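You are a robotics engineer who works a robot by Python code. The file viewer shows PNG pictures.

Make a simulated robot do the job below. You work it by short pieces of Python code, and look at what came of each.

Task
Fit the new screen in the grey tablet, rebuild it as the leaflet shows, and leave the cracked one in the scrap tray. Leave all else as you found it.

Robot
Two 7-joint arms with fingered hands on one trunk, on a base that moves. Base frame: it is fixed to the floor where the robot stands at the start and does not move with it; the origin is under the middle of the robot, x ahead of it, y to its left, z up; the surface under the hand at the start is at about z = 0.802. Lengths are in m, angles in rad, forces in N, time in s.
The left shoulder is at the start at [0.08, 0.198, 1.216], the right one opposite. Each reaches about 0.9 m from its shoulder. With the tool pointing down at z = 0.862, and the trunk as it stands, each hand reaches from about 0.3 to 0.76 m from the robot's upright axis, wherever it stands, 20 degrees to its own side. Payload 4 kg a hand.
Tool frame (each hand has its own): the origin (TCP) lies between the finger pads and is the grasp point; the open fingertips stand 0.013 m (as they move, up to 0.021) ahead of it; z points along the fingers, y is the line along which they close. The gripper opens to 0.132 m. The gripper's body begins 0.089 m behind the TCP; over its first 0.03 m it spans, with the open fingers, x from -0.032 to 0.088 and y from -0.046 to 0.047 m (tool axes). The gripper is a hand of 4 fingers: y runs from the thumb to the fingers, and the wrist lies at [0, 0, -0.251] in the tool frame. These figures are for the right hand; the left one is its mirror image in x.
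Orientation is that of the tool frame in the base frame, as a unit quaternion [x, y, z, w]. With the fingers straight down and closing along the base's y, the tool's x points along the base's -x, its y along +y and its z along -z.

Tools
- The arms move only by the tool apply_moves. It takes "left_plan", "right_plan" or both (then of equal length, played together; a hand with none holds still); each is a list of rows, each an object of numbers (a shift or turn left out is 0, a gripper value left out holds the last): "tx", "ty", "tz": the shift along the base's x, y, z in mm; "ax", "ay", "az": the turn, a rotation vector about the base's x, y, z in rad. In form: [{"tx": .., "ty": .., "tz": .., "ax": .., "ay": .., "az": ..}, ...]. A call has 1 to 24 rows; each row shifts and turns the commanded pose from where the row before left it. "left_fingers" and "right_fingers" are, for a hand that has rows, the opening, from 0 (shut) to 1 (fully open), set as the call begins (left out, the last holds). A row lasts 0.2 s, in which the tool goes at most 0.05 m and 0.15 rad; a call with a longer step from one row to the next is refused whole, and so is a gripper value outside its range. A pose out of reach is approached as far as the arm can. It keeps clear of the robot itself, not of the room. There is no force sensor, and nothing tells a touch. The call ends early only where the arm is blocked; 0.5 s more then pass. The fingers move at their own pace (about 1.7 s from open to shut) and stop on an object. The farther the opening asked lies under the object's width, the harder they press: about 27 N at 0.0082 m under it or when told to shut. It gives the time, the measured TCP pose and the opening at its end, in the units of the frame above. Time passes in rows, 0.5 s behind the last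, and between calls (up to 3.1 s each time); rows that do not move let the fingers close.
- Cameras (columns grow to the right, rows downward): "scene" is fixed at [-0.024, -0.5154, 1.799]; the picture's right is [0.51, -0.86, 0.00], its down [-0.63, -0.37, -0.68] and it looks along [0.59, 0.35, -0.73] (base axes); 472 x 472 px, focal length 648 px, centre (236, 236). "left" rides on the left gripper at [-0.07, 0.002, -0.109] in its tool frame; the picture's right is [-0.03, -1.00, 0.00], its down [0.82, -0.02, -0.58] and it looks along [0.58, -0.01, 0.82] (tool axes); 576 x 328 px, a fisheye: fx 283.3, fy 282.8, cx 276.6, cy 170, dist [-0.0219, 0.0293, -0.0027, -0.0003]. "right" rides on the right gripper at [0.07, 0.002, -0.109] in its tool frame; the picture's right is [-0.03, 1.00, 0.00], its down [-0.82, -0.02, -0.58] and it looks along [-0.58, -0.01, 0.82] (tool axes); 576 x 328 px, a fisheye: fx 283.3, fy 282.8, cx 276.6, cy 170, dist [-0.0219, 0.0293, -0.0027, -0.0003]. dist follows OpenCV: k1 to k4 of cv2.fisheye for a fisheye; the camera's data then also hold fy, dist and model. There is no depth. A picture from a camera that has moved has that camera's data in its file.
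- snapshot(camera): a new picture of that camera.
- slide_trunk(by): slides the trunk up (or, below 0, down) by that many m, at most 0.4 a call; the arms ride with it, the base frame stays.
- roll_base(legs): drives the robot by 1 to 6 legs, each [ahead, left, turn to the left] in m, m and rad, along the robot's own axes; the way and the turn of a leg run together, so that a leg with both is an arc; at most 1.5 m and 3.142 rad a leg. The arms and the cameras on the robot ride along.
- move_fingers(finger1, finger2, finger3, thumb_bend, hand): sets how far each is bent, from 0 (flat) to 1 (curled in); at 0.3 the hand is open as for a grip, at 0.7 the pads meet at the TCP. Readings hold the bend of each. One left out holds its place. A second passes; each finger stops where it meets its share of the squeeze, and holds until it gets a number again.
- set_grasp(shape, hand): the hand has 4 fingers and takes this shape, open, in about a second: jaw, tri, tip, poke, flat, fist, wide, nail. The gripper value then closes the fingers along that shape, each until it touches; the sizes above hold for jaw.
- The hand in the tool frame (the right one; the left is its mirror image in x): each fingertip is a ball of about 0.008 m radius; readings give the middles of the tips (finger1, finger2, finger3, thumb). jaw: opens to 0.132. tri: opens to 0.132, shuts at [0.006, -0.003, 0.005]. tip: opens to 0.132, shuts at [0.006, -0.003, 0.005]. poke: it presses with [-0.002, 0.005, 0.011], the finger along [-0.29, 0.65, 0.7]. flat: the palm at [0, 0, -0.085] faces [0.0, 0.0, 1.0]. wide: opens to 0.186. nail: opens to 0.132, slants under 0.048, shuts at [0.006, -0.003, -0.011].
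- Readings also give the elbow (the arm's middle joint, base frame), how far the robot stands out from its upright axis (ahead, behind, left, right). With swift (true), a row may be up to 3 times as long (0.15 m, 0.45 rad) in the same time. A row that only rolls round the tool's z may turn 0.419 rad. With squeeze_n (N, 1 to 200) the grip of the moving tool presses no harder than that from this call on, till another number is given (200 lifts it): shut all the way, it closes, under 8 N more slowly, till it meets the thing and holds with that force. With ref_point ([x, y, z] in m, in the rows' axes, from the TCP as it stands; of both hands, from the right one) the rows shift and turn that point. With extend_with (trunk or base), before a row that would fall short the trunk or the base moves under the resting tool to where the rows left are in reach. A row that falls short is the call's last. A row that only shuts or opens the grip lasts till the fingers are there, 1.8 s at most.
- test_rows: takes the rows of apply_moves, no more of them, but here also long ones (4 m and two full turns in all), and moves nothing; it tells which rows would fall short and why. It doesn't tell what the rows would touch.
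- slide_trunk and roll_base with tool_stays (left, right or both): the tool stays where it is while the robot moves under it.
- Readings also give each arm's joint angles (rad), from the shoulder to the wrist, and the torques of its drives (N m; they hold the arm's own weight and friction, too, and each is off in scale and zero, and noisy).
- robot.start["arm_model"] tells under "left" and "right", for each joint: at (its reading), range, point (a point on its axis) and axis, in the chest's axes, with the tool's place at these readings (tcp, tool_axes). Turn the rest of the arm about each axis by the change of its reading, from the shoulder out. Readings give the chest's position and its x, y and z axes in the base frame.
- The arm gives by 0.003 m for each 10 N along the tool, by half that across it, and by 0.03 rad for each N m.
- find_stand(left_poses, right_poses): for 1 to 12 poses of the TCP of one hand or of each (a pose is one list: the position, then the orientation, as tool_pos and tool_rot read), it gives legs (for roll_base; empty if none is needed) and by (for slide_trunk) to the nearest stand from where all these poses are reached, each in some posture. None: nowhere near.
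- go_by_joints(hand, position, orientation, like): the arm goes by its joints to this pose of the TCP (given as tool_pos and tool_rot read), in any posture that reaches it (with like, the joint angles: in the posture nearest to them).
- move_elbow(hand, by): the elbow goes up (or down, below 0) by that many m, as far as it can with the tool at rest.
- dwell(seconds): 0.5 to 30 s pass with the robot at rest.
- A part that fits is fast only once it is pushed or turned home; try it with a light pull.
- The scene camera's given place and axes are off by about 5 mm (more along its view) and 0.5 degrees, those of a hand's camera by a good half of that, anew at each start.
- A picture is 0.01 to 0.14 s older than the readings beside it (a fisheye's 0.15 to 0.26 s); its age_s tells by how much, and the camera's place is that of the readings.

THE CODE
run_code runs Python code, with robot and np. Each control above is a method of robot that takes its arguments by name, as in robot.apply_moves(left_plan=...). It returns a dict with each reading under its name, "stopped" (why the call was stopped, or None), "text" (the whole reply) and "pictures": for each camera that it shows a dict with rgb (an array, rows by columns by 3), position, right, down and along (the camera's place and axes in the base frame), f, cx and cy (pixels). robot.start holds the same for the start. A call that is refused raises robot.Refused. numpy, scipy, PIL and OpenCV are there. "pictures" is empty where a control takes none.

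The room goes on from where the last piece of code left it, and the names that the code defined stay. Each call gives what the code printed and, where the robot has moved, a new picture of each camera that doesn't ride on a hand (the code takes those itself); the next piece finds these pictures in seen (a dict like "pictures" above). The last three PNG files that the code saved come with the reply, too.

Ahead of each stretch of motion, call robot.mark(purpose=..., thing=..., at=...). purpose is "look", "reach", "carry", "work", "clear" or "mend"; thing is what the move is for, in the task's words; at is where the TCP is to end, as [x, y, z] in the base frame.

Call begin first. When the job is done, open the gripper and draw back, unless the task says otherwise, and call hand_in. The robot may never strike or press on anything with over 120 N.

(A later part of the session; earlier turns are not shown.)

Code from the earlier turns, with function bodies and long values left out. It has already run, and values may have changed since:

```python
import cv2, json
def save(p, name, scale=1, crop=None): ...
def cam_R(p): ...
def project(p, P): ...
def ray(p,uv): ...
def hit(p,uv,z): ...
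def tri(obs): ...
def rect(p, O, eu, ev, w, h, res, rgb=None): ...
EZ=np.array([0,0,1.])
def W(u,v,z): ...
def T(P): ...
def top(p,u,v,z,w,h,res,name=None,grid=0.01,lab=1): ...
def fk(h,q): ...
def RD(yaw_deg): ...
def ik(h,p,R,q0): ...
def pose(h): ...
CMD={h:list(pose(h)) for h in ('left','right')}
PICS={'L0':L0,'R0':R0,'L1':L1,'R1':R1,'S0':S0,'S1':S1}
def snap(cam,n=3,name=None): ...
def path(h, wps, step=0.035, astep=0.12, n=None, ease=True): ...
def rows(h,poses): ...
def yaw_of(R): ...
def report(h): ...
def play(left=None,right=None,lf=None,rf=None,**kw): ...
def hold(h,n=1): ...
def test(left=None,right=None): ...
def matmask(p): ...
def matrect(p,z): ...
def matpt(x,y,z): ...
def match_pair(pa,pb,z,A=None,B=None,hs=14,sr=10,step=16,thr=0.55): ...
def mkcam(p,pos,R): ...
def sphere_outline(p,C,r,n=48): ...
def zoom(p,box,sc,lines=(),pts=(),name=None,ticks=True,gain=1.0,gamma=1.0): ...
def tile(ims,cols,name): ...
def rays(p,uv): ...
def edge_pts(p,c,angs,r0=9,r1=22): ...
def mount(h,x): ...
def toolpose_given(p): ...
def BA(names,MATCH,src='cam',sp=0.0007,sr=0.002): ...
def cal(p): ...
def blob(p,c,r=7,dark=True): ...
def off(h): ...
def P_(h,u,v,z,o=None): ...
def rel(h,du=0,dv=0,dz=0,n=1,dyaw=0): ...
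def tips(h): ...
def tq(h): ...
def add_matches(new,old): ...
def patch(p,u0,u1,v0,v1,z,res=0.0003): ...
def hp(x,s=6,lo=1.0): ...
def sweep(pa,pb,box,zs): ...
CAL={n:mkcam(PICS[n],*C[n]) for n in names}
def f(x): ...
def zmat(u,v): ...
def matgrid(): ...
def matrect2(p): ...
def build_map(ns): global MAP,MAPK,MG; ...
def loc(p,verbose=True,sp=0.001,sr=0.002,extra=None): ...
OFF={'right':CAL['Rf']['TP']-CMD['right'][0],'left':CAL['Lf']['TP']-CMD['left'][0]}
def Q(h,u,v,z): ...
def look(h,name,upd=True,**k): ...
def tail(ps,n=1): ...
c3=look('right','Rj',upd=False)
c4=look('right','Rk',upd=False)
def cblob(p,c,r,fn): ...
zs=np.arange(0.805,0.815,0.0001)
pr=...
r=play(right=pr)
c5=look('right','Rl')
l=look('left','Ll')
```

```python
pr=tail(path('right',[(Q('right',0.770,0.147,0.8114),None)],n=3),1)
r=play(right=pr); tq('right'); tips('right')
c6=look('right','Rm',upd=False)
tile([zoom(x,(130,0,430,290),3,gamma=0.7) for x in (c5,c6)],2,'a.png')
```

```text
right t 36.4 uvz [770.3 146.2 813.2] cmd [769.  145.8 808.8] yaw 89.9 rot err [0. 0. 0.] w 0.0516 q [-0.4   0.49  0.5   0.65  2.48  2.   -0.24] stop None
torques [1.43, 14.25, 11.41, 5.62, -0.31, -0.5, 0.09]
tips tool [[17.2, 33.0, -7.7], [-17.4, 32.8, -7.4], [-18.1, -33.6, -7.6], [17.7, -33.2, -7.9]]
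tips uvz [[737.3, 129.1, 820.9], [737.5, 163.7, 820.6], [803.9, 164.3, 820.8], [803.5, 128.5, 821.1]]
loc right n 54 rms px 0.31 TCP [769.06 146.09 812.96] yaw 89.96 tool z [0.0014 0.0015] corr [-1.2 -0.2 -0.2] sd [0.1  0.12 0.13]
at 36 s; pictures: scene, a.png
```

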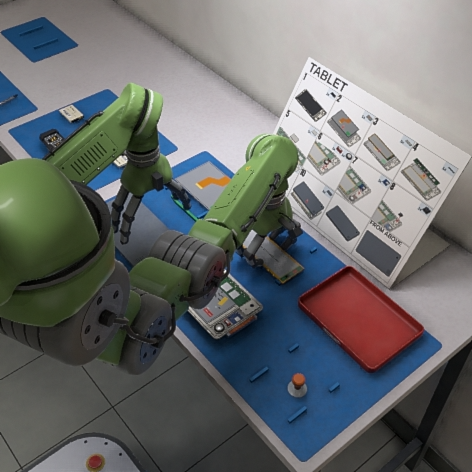

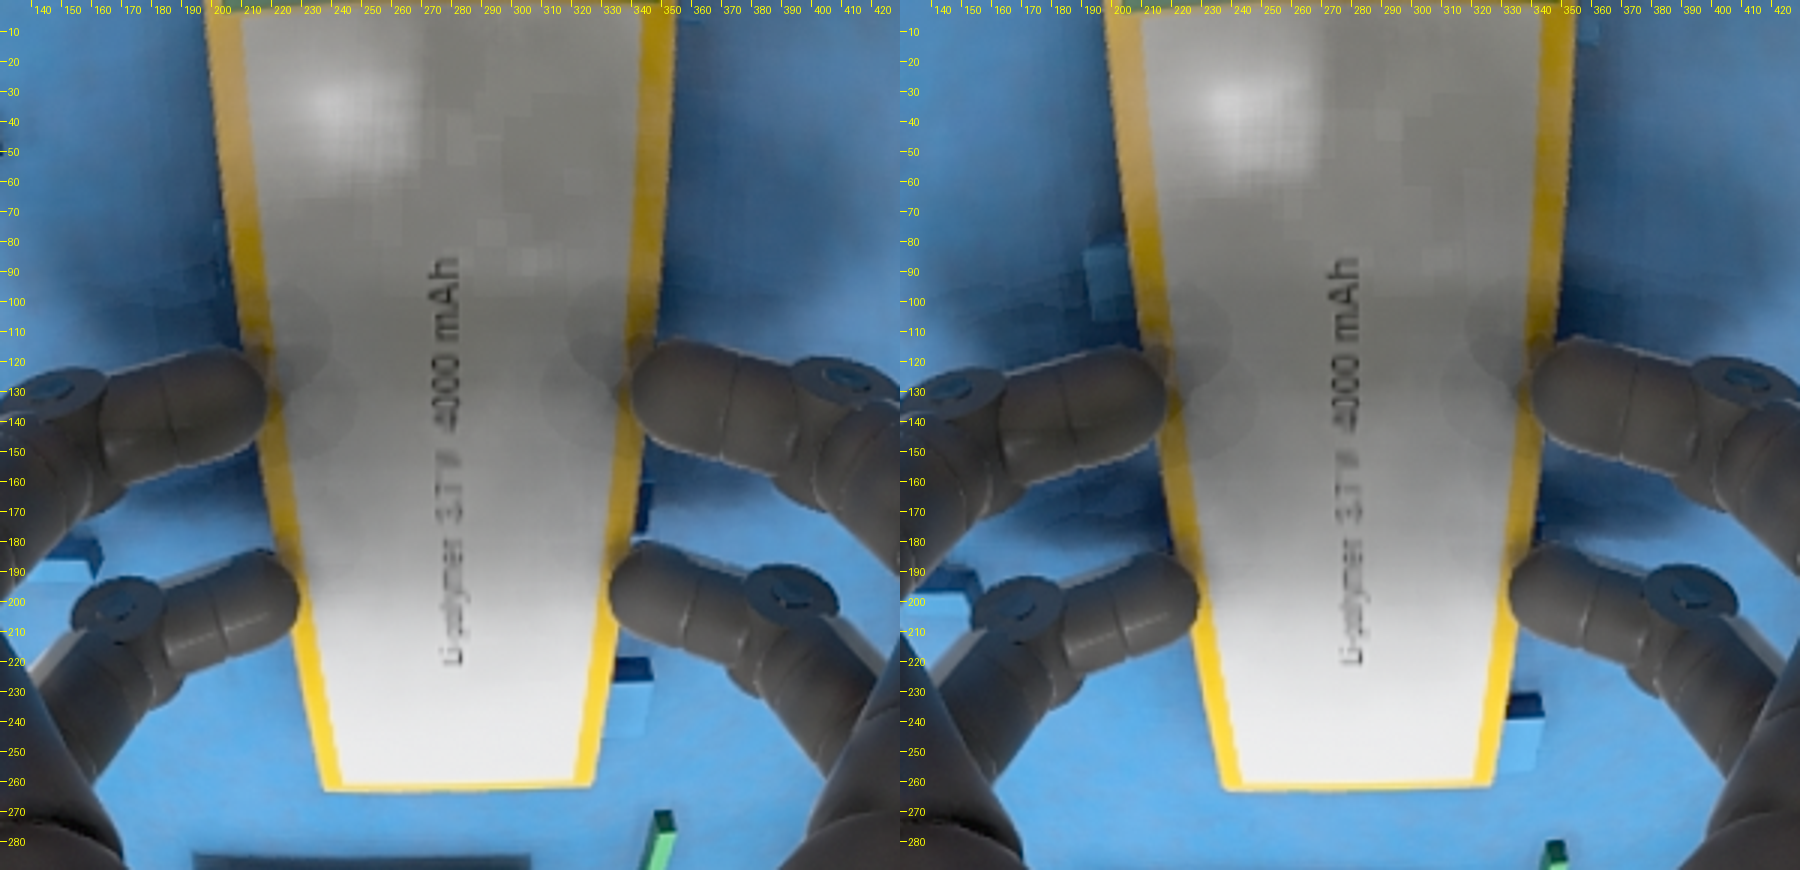

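```python
BAT_REST=dict(cmd=(CMD['right'][0].copy(),CMD['right'][1]),pic=c6)
robot.mark(purpose='clear',thing='battery',at=list(W(0.769,0.146,0.84)))
p0,q0=CMD['right']
pr=[(p0+EZ*d,q0) for d in (0.0012,0.002,0.004,0.012,0.024,0.028,0.028)]
r=play(right=pr,rf=0.418); tq('right'); tips('right')
c7=look('right','Rn')
save(c7,'a.png',2); top(c7,0.77,0.15,0.8137,0.2,0.12,0.00016,'b.png',0.01)
```

```text
right t 38.0 uvz [769.9 144.8 837.7] cmd [769.  145.8 836.8] yaw 89.9 rot err [ 0.002 -0.001  0.   ] w 0.0552 q [-0.4   0.46  0.57  0.66  2.43  2.1  -0.3 ] stop None
torques [0.88, 16.32, 12.81, 6.5, -0.05, -0.02, 0.07]
tips tool [[17.7, 34.8, -5.7], [-17.9, 34.9, -6.0], [-18.0, -35.1, -6.2], [18.3, -34.7, -5.0]]
tips uvz [[735.0, 127.2, 843.3], [735.0, 162.8, 843.7], [805.0, 162.7, 844.0], [804.5, 126.4, 842.7]]
loc right n 74 rms px 0.40 TCP [768.04 144.54 837.61] yaw 89.86 tool z [0.0015 0.0022] corr [-1.8 -0.3 -0.1] sd [0.12 0.12 0.16]
at 38 s; pictures: scene, a.png, b.png
```

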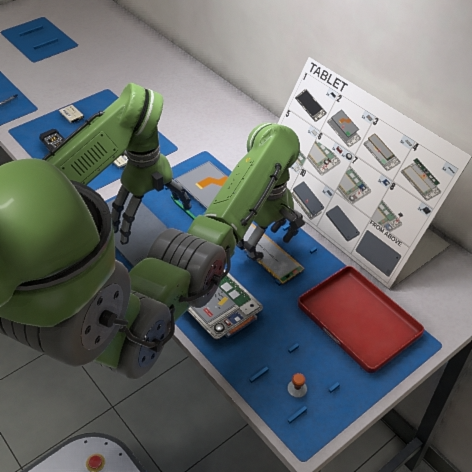

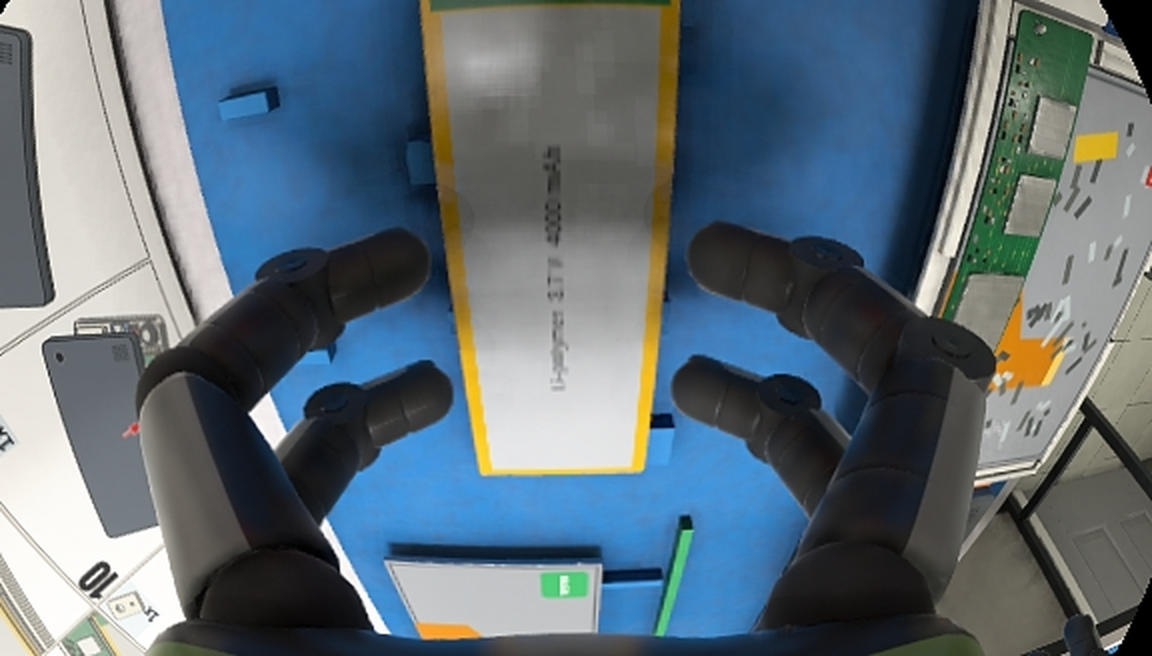

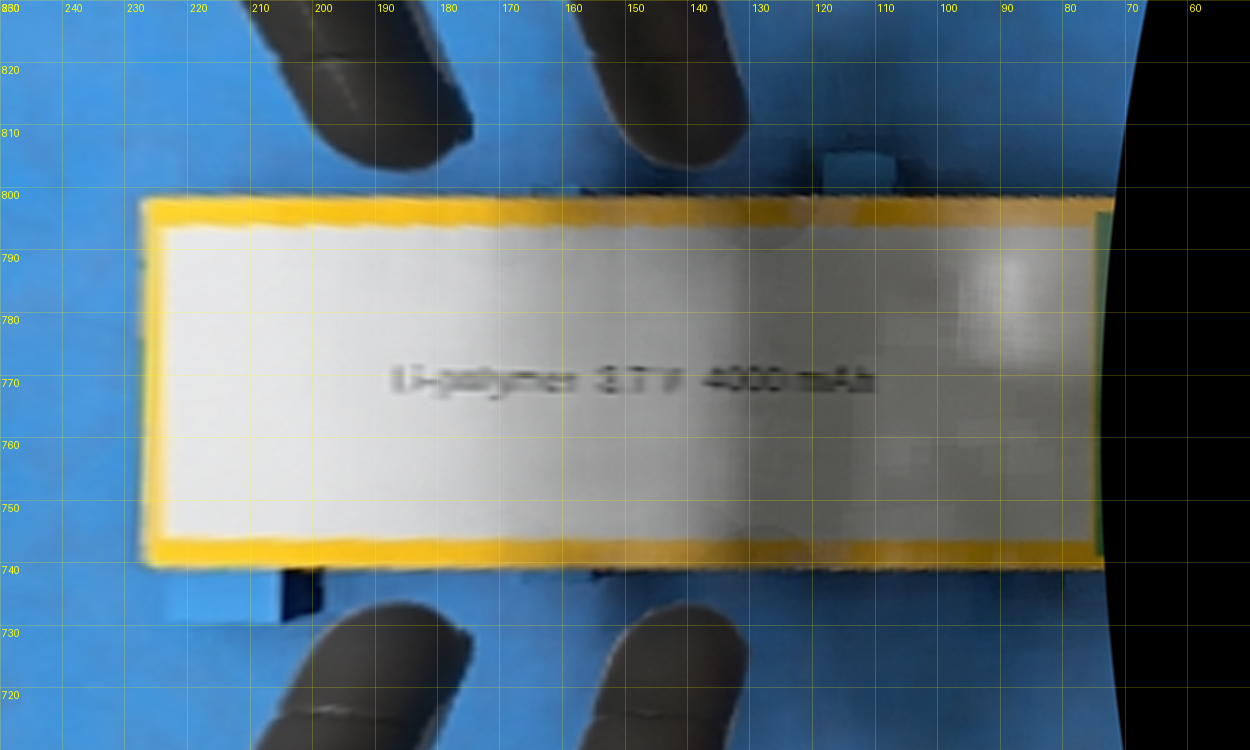

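```python
robot.mark(purpose='reach',thing='main board',at=list(W(0.6412,0.154,0.8295)))
OFF['right']=W(-0.0008,-0.0016,0.001)
pr=tail(path('right',[(Q('right',0.745,0.148,0.856),None),(Q('right',0.650,0.154,0.854),None),(Q('right',0.6412,0.154,0.838),RD(89.95))],step=0.025),2)
r=play(right=pr,rf=0.2); tq('right'); tips('right')
c=look('right','Ro'); l=look('left','Lo')
zoom(c,(170,90,390,240),6,name='a.png',gamma=0.7); zoom(l,(240,200,390,300),8,name='c.png',gamma=0.7)
top(c,0.641,0.15,0.8325,0.17,0.07,0.00012,'b.png',0.005,2)
```

```text
right t 39.9 uvz [641.7 153.8 838.3] cmd [642.  155.6 837. ] yaw 89.9 rot err [ 0.002 -0.001 -0.001] w 0.0256 q [-0.54 -0.09  0.92  1.02  2.26  2.36 -0.32] stop None
torques [0.47, 10.21, 12.66, 6.47, -0.11, -0.07, 0.0]
tips tool [[18.3, 20.4, -11.0], [-17.4, 20.7, -11.0], [-17.6, -20.9, -11.2], [18.3, -21.0, -10.7]]
tips uvz [[621.3, 135.6, 849.2], [621.0, 171.3, 849.3], [662.6, 171.4, 849.6], [662.7, 135.5, 849.0]]
loc right n 94 rms px 0.31 TCP [641.97 153.09 838.11] yaw 90.00 tool z [-0.0006  0.0023] corr [ 0.3 -0.7 -0.2] sd [0.1  0.12 0.23]
loc left n 110 rms px 0.27 TCP [600.38 301.46 901.4 ] yaw 90.01 tool z [-0.0012  0.0031] corr [-0.3 -0.8  0.2] sd [0.16 0.15 0.25]
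at 40 s; pictures: scene, a.png, c.png, b.png
```

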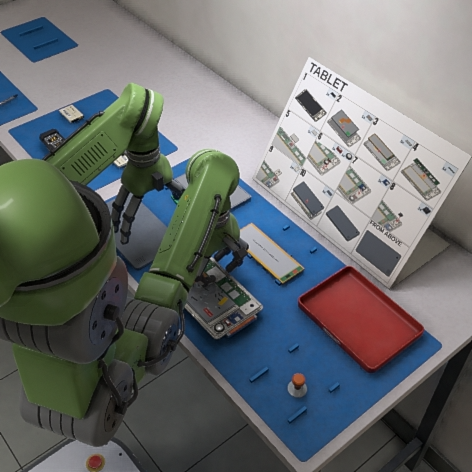

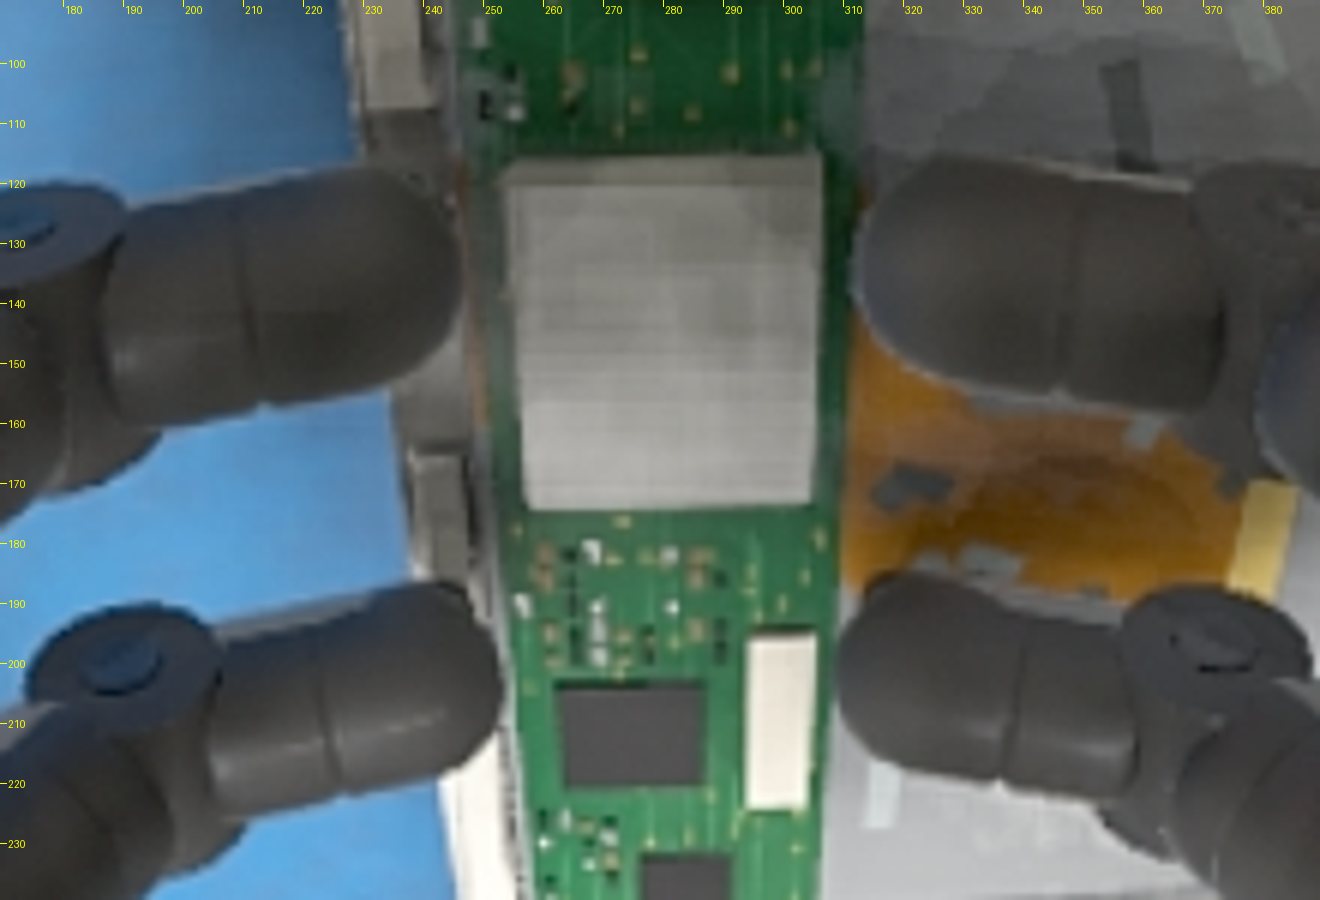

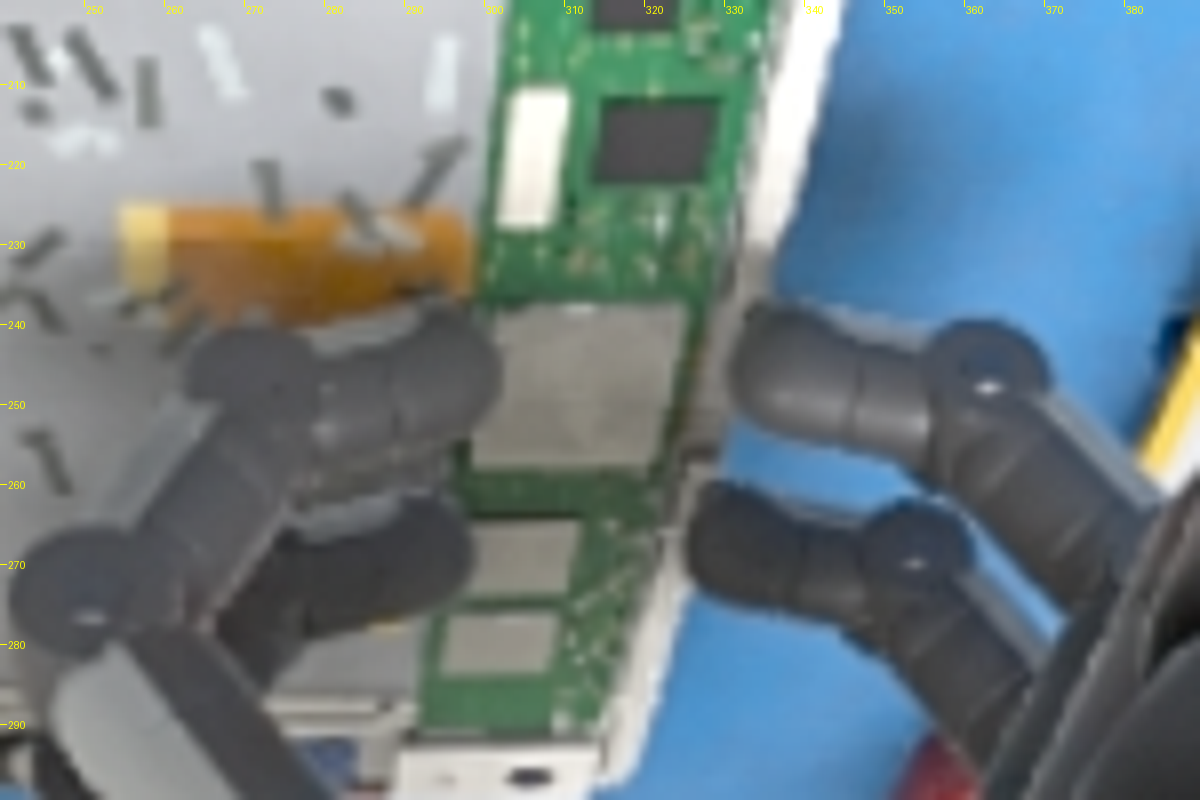

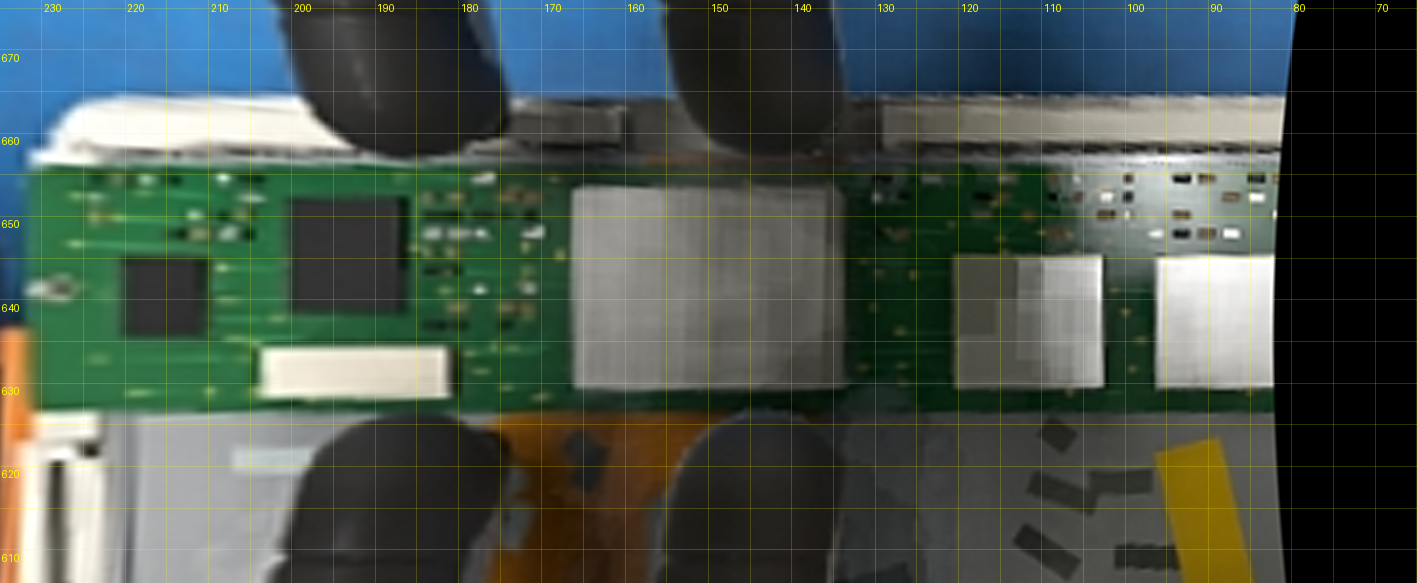

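```python
pr=tail(path('right',[(Q('right',0.6413,0.1535,0.8286),None)],n=3),1)
r=play(right=pr); tips('right'); tq('right')
c=look('right','Rp',upd=False)
zoom(c,(170,90,390,240),6,name='a.png',gamma=0.7)
```

```text
right t 40.9 uvz [640.5 154.5 828.9] cmd [641.3 156.  827.5] yaw 89.9 rot err [ 0.002 -0.001 -0.001] w 0.0265 q [-0.54 -0.08  0.9   1.03  2.28  2.33 -0.3 ] stop None
tips tool [[17.7, 20.9, -9.9], [-17.4, 20.7, -11.0], [-17.6, -20.9, -11.2], [18.3, -21.0, -10.7]]
tips uvz [[619.6, 136.8, 838.7], [619.8, 171.9, 839.9], [661.4, 172.0, 840.2], [661.5, 136.1, 839.6]]
torques [0.53, 9.56, 12.16, 6.77, -0.2, -0.09, 0.1]
loc right n 90 rms px 0.66 TCP [640.44 154.86 830.1 ] yaw 90.06 tool z [-0.0031  0.0022] corr [-0.1  0.4  1.2] sd [0.11 0.13 0.23]
at 41 s; pictures: scene, a.png
```

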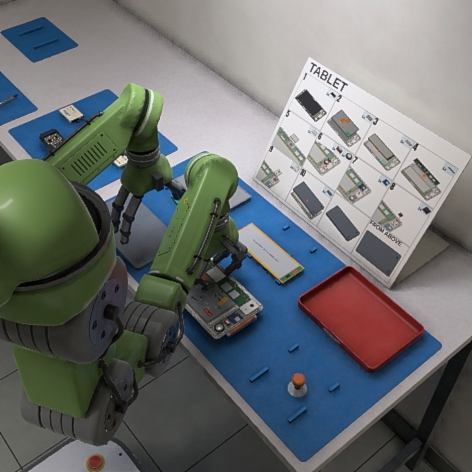

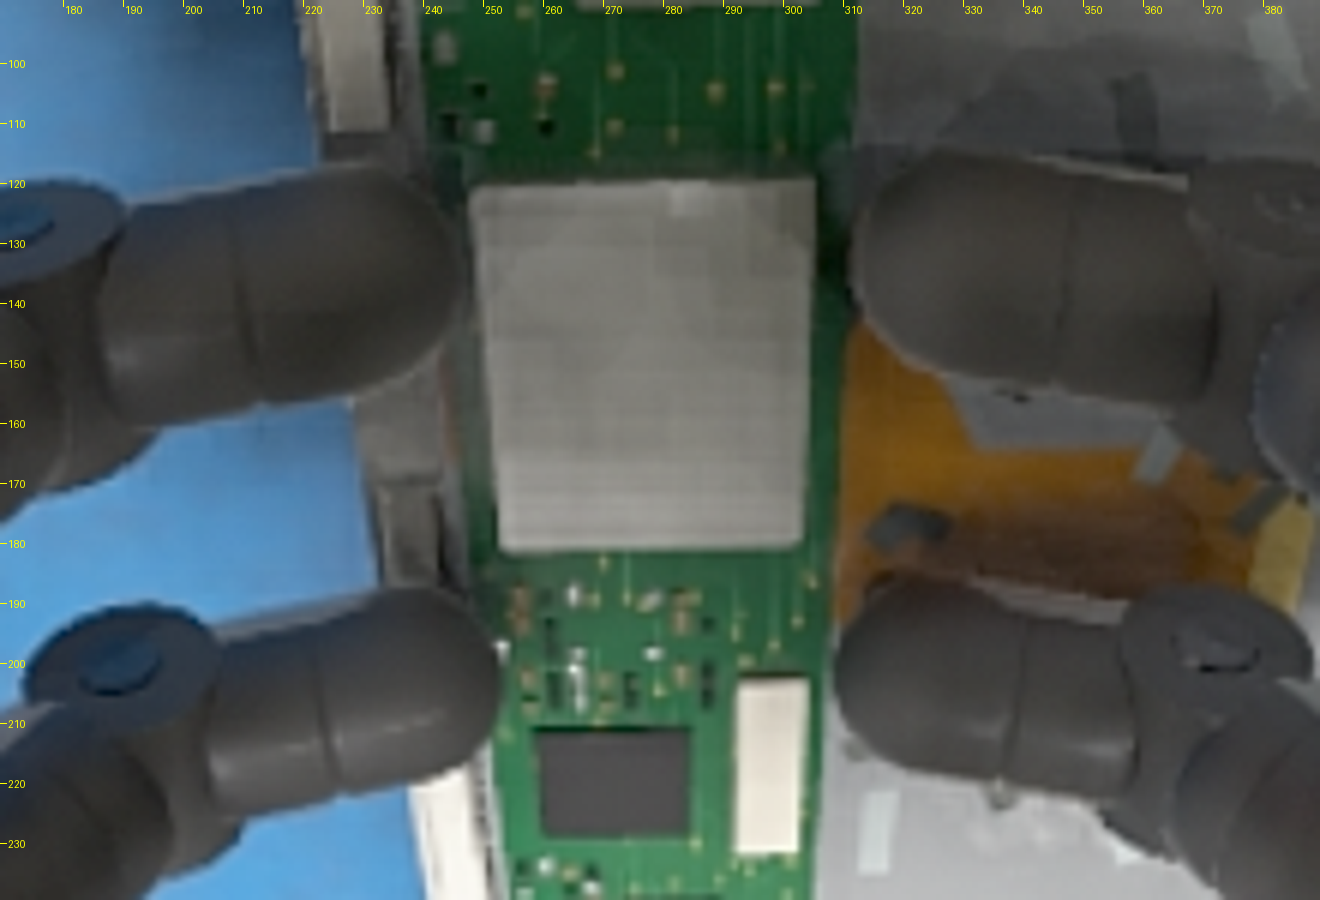

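```python
def gray(x): return x.mean(2) if x.ndim==3 else x
def pmatch(ref,c,u,v,z,hu,hv,res=0.0002,sr=0.003,s=8):
    a=hp(patch(ref,u-hu,u+hu,v-hv,v+hv,z,res),s,1.2); b=hp(patch(c,u-hu-sr,u+hu+sr,v-hv-sr,v+hv+sr,z,res),s,1.2)
    S=cv2.matchTemplate(b,a,cv2.TM_CCOEFF_NORMED); j,i=np.unravel_index(S.argmax(),S.shape)
    if j in(0,S.shape[0]-1) or i in(0,S.shape[1]-1): return 0,0,0
    dx=0.5*(S[j,i-1]-S[j,i+1])/(S[j,i-1]-2*S[j,i]+S[j,i+1]); dy=0.5*(S[j-1,i]-S[j+1,i])/(S[j-1,i]-2*S[j,i]+S[j+1,i])
    return -(j+dy-(S.shape[0]-1)/2)*res, -(i+dx-(S.shape[1]-1)/2)*res, float(S[j,i])
def feats(lst,thr=0.6,verbose=False):
    def ex(c):
        out=[]
        for ref,u,v,z,hu,hv in lst:
            q=project(c,W(u,v,z))
            if not(8<q[0]<568 and 8<q[1]<310): continue
            du,dv,s=pmatch(CAL[ref],c,u,v,z,hu,hv)
            if verbose: print(ref,u,v,round(du*1000,2),round(dv*1000,2),round(s,2))
            if s>thr: out.append((W(u,v,z),project(c,W(u+du,v+dv,z))))
        return out
    return ex
F_BOARD=[('Ro',0.645,0.194,0.8326,0.009,0.009),('Ro',0.641,0.216,0.8326,0.008,0.008),('Ro',0.646,0.177,0.8325,0.007,0.007),('Ro',0.652,0.127,0.8325,0.004,0.008),('Ro',0.651,0.098,0.8325,0.004,0.008),('Ro',0.632,0.193,0.8338,0.005,0.013)]
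F_OLD=[('Ro',u,v,0.8312,0.008,0.008) for u,v in((0.615,0.104),(0.615,0.09),(0.575,0.087),(0.585,0.115),(0.574,0.13),(0.58,0.2),(0.596,0.203),(0.611,0.199))]
for n in ('Re','Ro'): print(n,T(CAL[n]['TP'])*1000)
c=loc(PICS['Re'],extra=feats(F_BOARD+F_OLD[:2]))
c=loc(PICS['Rp'],extra=feats(F_BOARD+F_OLD,verbose=True))
```

```text
Re [637.9916182  153.10518189 864.11073033]
Ro [641.97288862 153.08626956 838.11156966]
loc right n 180 rms px 0.22 TCP [638.02 152.96 863.89] yaw 90.27 tool z [0.0015 0.003 ] corr [ 0.5 -0.4  0.9] sd [0.06 0.07 0.13]
Ro 0.645 0.194 0.23 -1.62 0.85
Ro 0.641 0.216 0.08 -1.81 0.83
Ro 0.646 0.177 0.03 -1.37 0.87
Ro 0.652 0.127 -0.11 -0.99 0.75
Ro 0.651 0.098 -0.17 -0.69 0.92
Ro 0.632 0.193 0.16 -1.95 0.96
Ro 0.615 0.104 0.16 -0.75 0.92
Ro 0.615 0.09 0.2 -0.57 0.63
Ro 0.575 0.087 0.59 -0.47 0.9
Ro 0.585 0.115 0.6 -0.9 0.86
Ro 0.574 0.13 0.73 -1.04 0.94
Ro 0.58 0.2 0 0 0
Ro 0.596 0.203 0 0 0
Ro 0.611 0.199 1.37 0.99 0.11
Ro 0.645 0.194 0.13 -0.01 0.86
Ro 0.641 0.216 -0.04 0.06 0.83
Ro 0.646 0.177 0.01 0.12 0.88
Ro 0.652 0.127 0.01 0.04 0.76
Ro 0.651 0.098 0.02 0.03 0.93
Ro 0.632 0.193 -0.05 -0.28 0.96
Ro 0.615 0.104 -0.04 0.01 0.91
Ro 0.615 0.09 0.02 0.04 0.63
Ro 0.575 0.087 -0.06 0.02 0.91
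Ro 0.585 0.115 -0.0 -0.04 0.87
Ro 0.574 0.13 -0.04 0.03 0.94
Ro 0.58 0.2 0 0 0
Ro 0.596 0.203 0 0 0
Ro 0.611 0.199 0.98 2.69 0.11
loc right n 101 rms px 0.65 TCP [640.47 155.01 829.95] yaw 90.03 tool z [-0.0027  0.0024] corr [-0.1  0.6  1.1] sd [0.04 0.04 0.08]
at 41 s; pictures: none, as the robot has not moved
```

```python
r=play(right=tail(rel('right',du=0.0011,n=1),1)); tips('right'); tq('right')
c=look('right','Rq',upd=False,extra=feats(F_BOARD+F_OLD[:5]))
tile([zoom(PICS[n],(200,100,360,230),5,gamma=0.6) for n in ('Ro','Rp','Rq')],2,'a.png')
```

```text
right t 41.4 uvz [642.8 154.4 828.5] cmd [642.4 156.  827.5] yaw 89.8 rot err [ 0.001  0.002 -0.002] w 0.0263 q [-0.54 -0.08  0.9   1.02  2.28  2.33 -0.3 ] stop None
tips tool [[17.7, 20.9, -9.9], [-17.4, 20.7, -11.0], [-17.6, -20.9, -11.2], [18.1, -21.0, -9.9]]
tips uvz [[621.8, 136.8, 838.4], [622.1, 171.9, 839.6], [663.8, 172.0, 839.7], [663.7, 136.3, 838.3]]
torques [0.68, 10.82, 12.74, 6.75, -0.07, -0.13, 0.03]
loc right n 101 rms px 0.47 TCP [641.03 155.09 829.51] yaw 90.01 tool z [-0.0023  0.0022] corr [-1.7  0.6  1. ] sd [0.04 0.04 0.08]
at 41 s; pictures: scene, a.png
```

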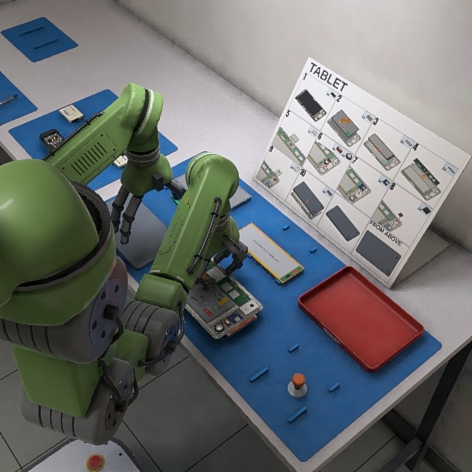

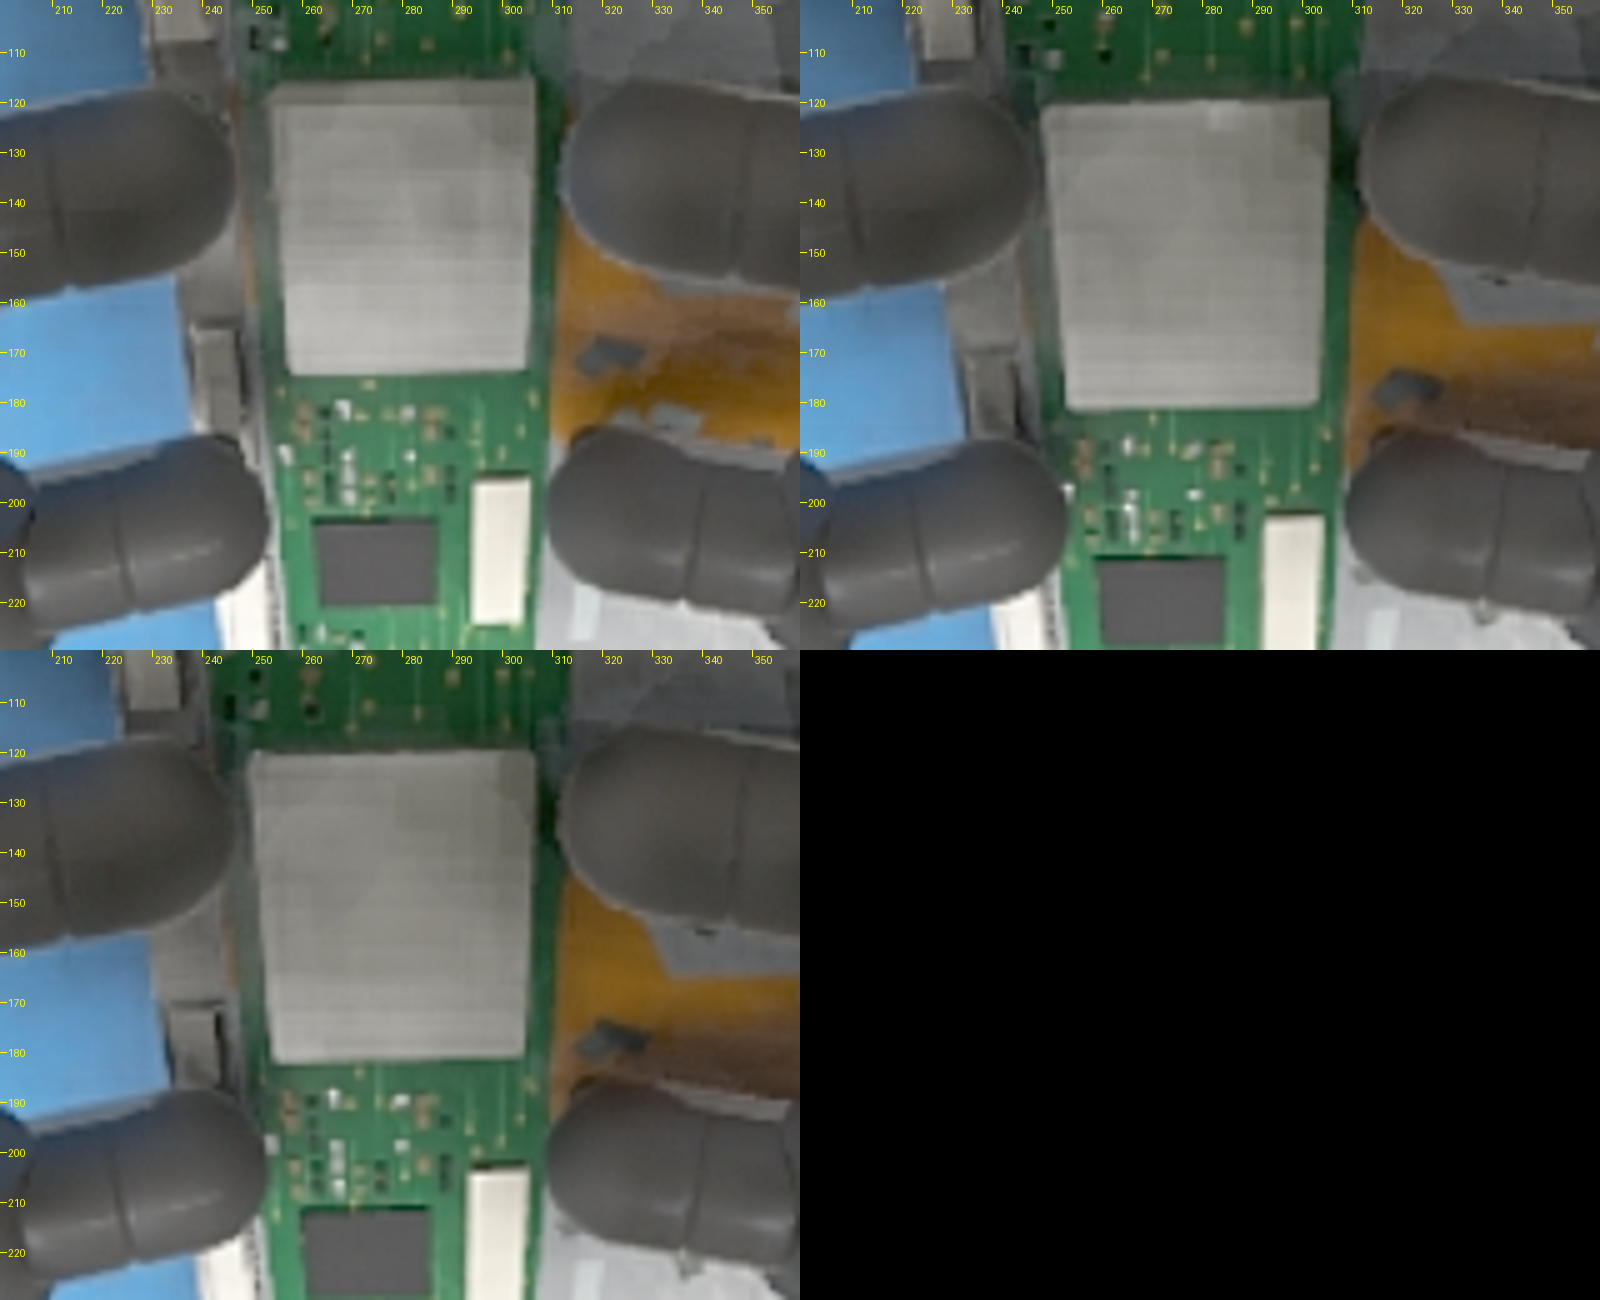

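```python
r=play(right=hold('right',3),rf=0.0,squeeze_n=12); tips('right'); tq('right'); print(r['right_bend'])
c=look('right','Rr',upd=False,extra=feats(F_BOARD+F_OLD[:5]))
tile([zoom(PICS[n],(200,100,360,230),5,gamma=0.6) for n in ('Rq','Rr')],2,'a.png')
```

```text
right t 42.7 uvz [642.6 154.5 828.8] cmd [642.4 156.  827.5] yaw 89.8 rot err [ 0.001  0.002 -0.002] w 0.0176 q [-0.54 -0.08  0.9   1.02  2.28  2.33 -0.3 ] stop None
tips tool [[18.0, 20.0, -9.9], [-17.9, 19.8, -11.2], [-18.0, -5.7, -11.1], [17.9, -19.5, -10.8]]
tips uvz [[622.5, 136.5, 838.7], [622.8, 172.4, 840.1], [648.3, 172.4, 839.9], [662.0, 136.5, 839.5]]
torques [0.28, 10.63, 11.91, 6.69, -0.12, -0.32, 0.1]
[0.68, 0.69, 0.75, 0.52]
loc right n 96 rms px 0.46 TCP [641.79 154.58 829.72] yaw 89.98 tool z [-0.0018  0.0031] corr [-0.8  0.1  0.9] sd [0.05 0.05 0.09]
at 43 s; pictures: scene, a.png
```

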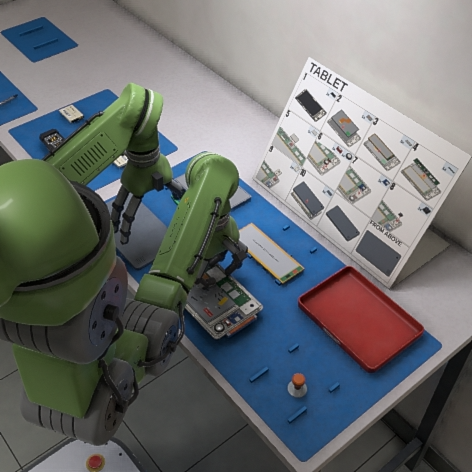

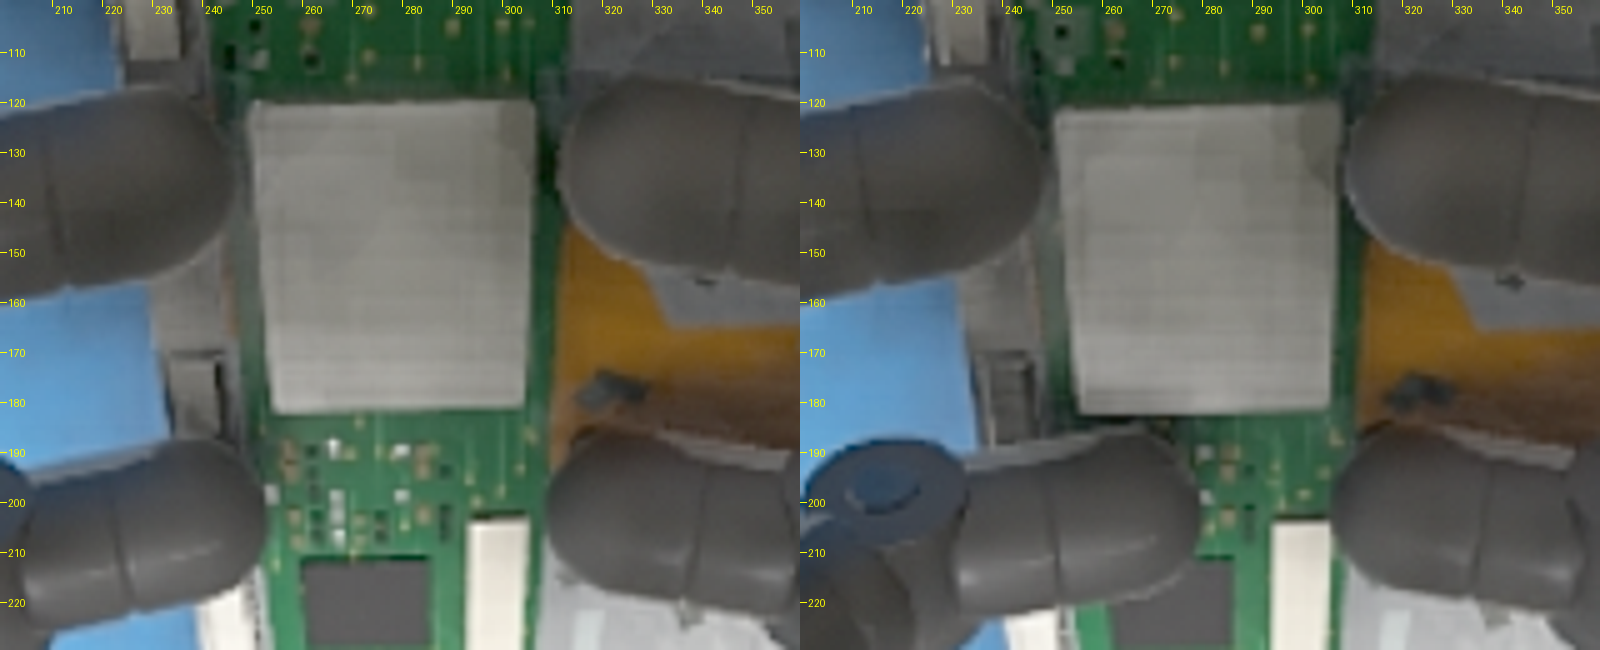

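```python
robot.mark(purpose='mend',thing='main board',at=list(W(0.6414,0.1545,0.829)))
p0,q0=CMD['right']
pr=[(p0+EZ*d,q0) for d in (0.001,0.0028,0.0028,0.001,-0.0003,-0.0003)]
r=play(right=pr,rf=0.206); tips('right'); tq('right')
c=look('right','Rs',upd=False,extra=feats(F_BOARD+F_OLD[:5]))
tile([zoom(PICS[n],(200,100,360,230),5,gamma=0.6) for n in ('Ro','Rq','Rs')],2,'a.png')
def fshift(a,b,box):
    A=gray(np.asarray(a['rgb']).astype(np.float32))[box[1]:box[3],box[0]:box[2]]; Bb=gray(np.asarray(b['rgb']).astype(np.float32))[box[1]-4:box[3]+4,box[0]-4:box[2]+4]
    S=cv2.matchTemplate(Bb,A,cv2.TM_CCOEFF_NORMED); j,i=np.unravel_index(S.argmax(),S.shape); j=min(max(j,1),7); i=min(max(i,1),7)
    return round(float(i-4+0.5*(S[j,i-1]-S[j,i+1])/(S[j,i-1]-2*S[j,i]+S[j,i+1])),2), round(float(j-4+0.5*(S[j-1,i]-S[j+1,i])/(S[j-1,i]-2*S[j,i]+S[j+1,i])),2), round(float(S.max()),2)
for n in ('Rp','Rq','Rs'): print(n,[fshift(PICS['Ro'],PICS[n],b) for b in ((195,125,235,155),(325,122,365,152),(210,195,245,217),(315,193,350,215))])
```

```text
right t 44.1 uvz [642.7 154.4 829.4] cmd [642.4 156.  827.2] yaw 89.8 rot err [ 0.001  0.002 -0.002] w 0.0268 q [-0.54 -0.08  0.9   1.02  2.28  2.33 -0.3 ] stop None
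tips tool [[18.3, 22.6, -11.2], [-18.9, 22.6, -11.0], [-16.9, -21.2, -11.4], [18.4, -21.7, -11.4]]
tips uvz [[620.0, 136.2, 840.6], [620.2, 173.4, 840.5], [664.0, 171.2, 840.8], [664.3, 135.9, 840.7]]
torques [0.36, 9.86, 12.57, 6.93, -0.15, -0.16, 0.09]
loc right n 97 rms px 0.52 TCP [642.32 153.82 829.89] yaw 90.00 tool z [-0.0019  0.0027] corr [-0.4 -0.6  0.5] sd [0.05 0.05 0.09]
Rp [(-0.58, 0.19, 0.96), (-0.35, -0.31, 0.94), (-0.18, 0.14, 0.99), (0.36, 0.11, 0.97)]
Rq [(-0.34, 0.04, 0.96), (-0.48, -0.3, 0.94), (-0.19, 0.13, 0.99), (0.36, 0.14, 0.97)]
Rs [(-1.95, -0.25, 0.95), (1.13, -0.05, 0.95), (-1.26, -0.17, 0.99), (1.56, -0.61, 0.95)]
at 44 s; pictures: scene, a.png
```

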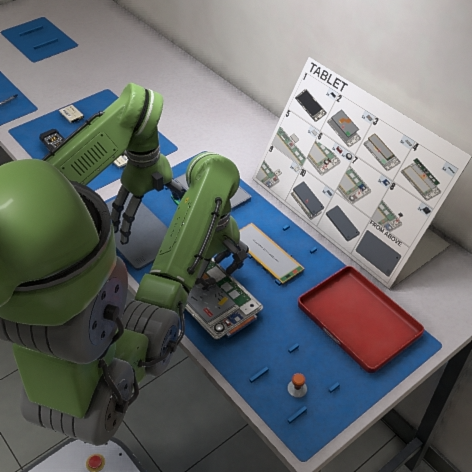

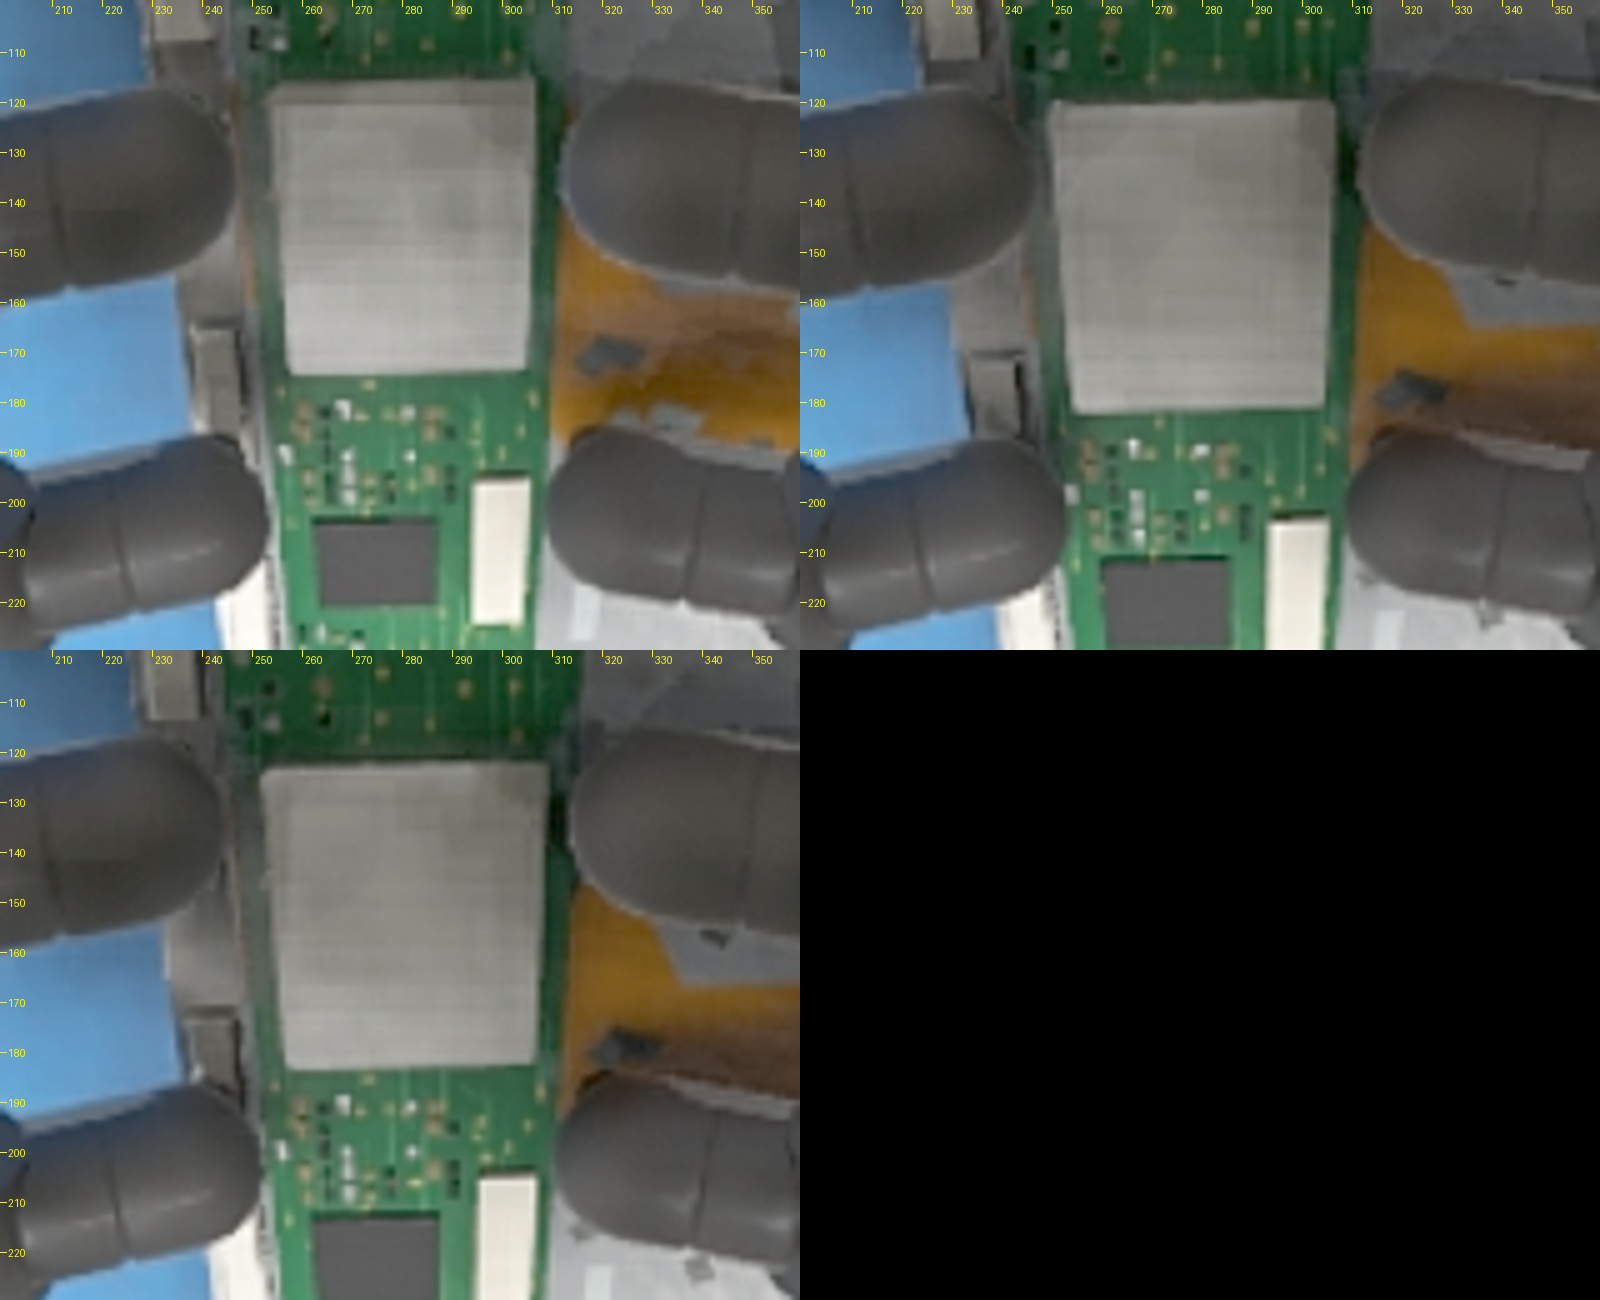

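```python
r=play(right=tail(rel('right',du=-0.0007,dz=-0.0015,n=1),1)); tips('right'); tq('right')
c=look('right','Rt',upd=False,extra=feats(F_BOARD+F_OLD[:5]))
for n in ('Rt',): print(n,[fshift(PICS['Rs'],PICS[n],b) for b in ((195,125,235,155),(325,122,365,152),(210,195,245,217),(315,193,350,215))])
tile([zoom(PICS[n],(200,100,360,230),5,gamma=0.6) for n in ('Rs','Rt')],2,'a.png')
```

```text
right t 44.6 uvz [642.1 155.4 829.2] cmd [641.7 156.  825.7] yaw 89.9 rot err [ 0.002 -0.001 -0.001] w 0.0268 q [-0.54 -0.08  0.89  1.02  2.29  2.32 -0.3 ] stop None
tips tool [[18.0, 21.2, -10.5], [-18.1, 21.6, -11.0], [-16.9, -21.2, -11.4], [18.4, -21.7, -11.4]]
tips uvz [[620.9, 137.4, 839.6], [620.5, 173.5, 840.2], [663.3, 172.2, 840.7], [663.8, 136.9, 840.6]]
torques [-0.16, 9.63, 11.78, 5.93, 0.15, -0.07, 0.19]
loc right n 99 rms px 0.44 TCP [641.97 153.99 828.52] yaw 90.00 tool z [-0.0013  0.0027] corr [-0.1 -1.4 -0.7] sd [0.05 0.05 0.09]
Rt [(0.08, 0.07, 0.99), (-0.24, 0.28, 0.95), (-0.44, -0.01, 0.99), (-0.33, 0.46, 0.98)]
at 45 s; pictures: scene, a.png
```

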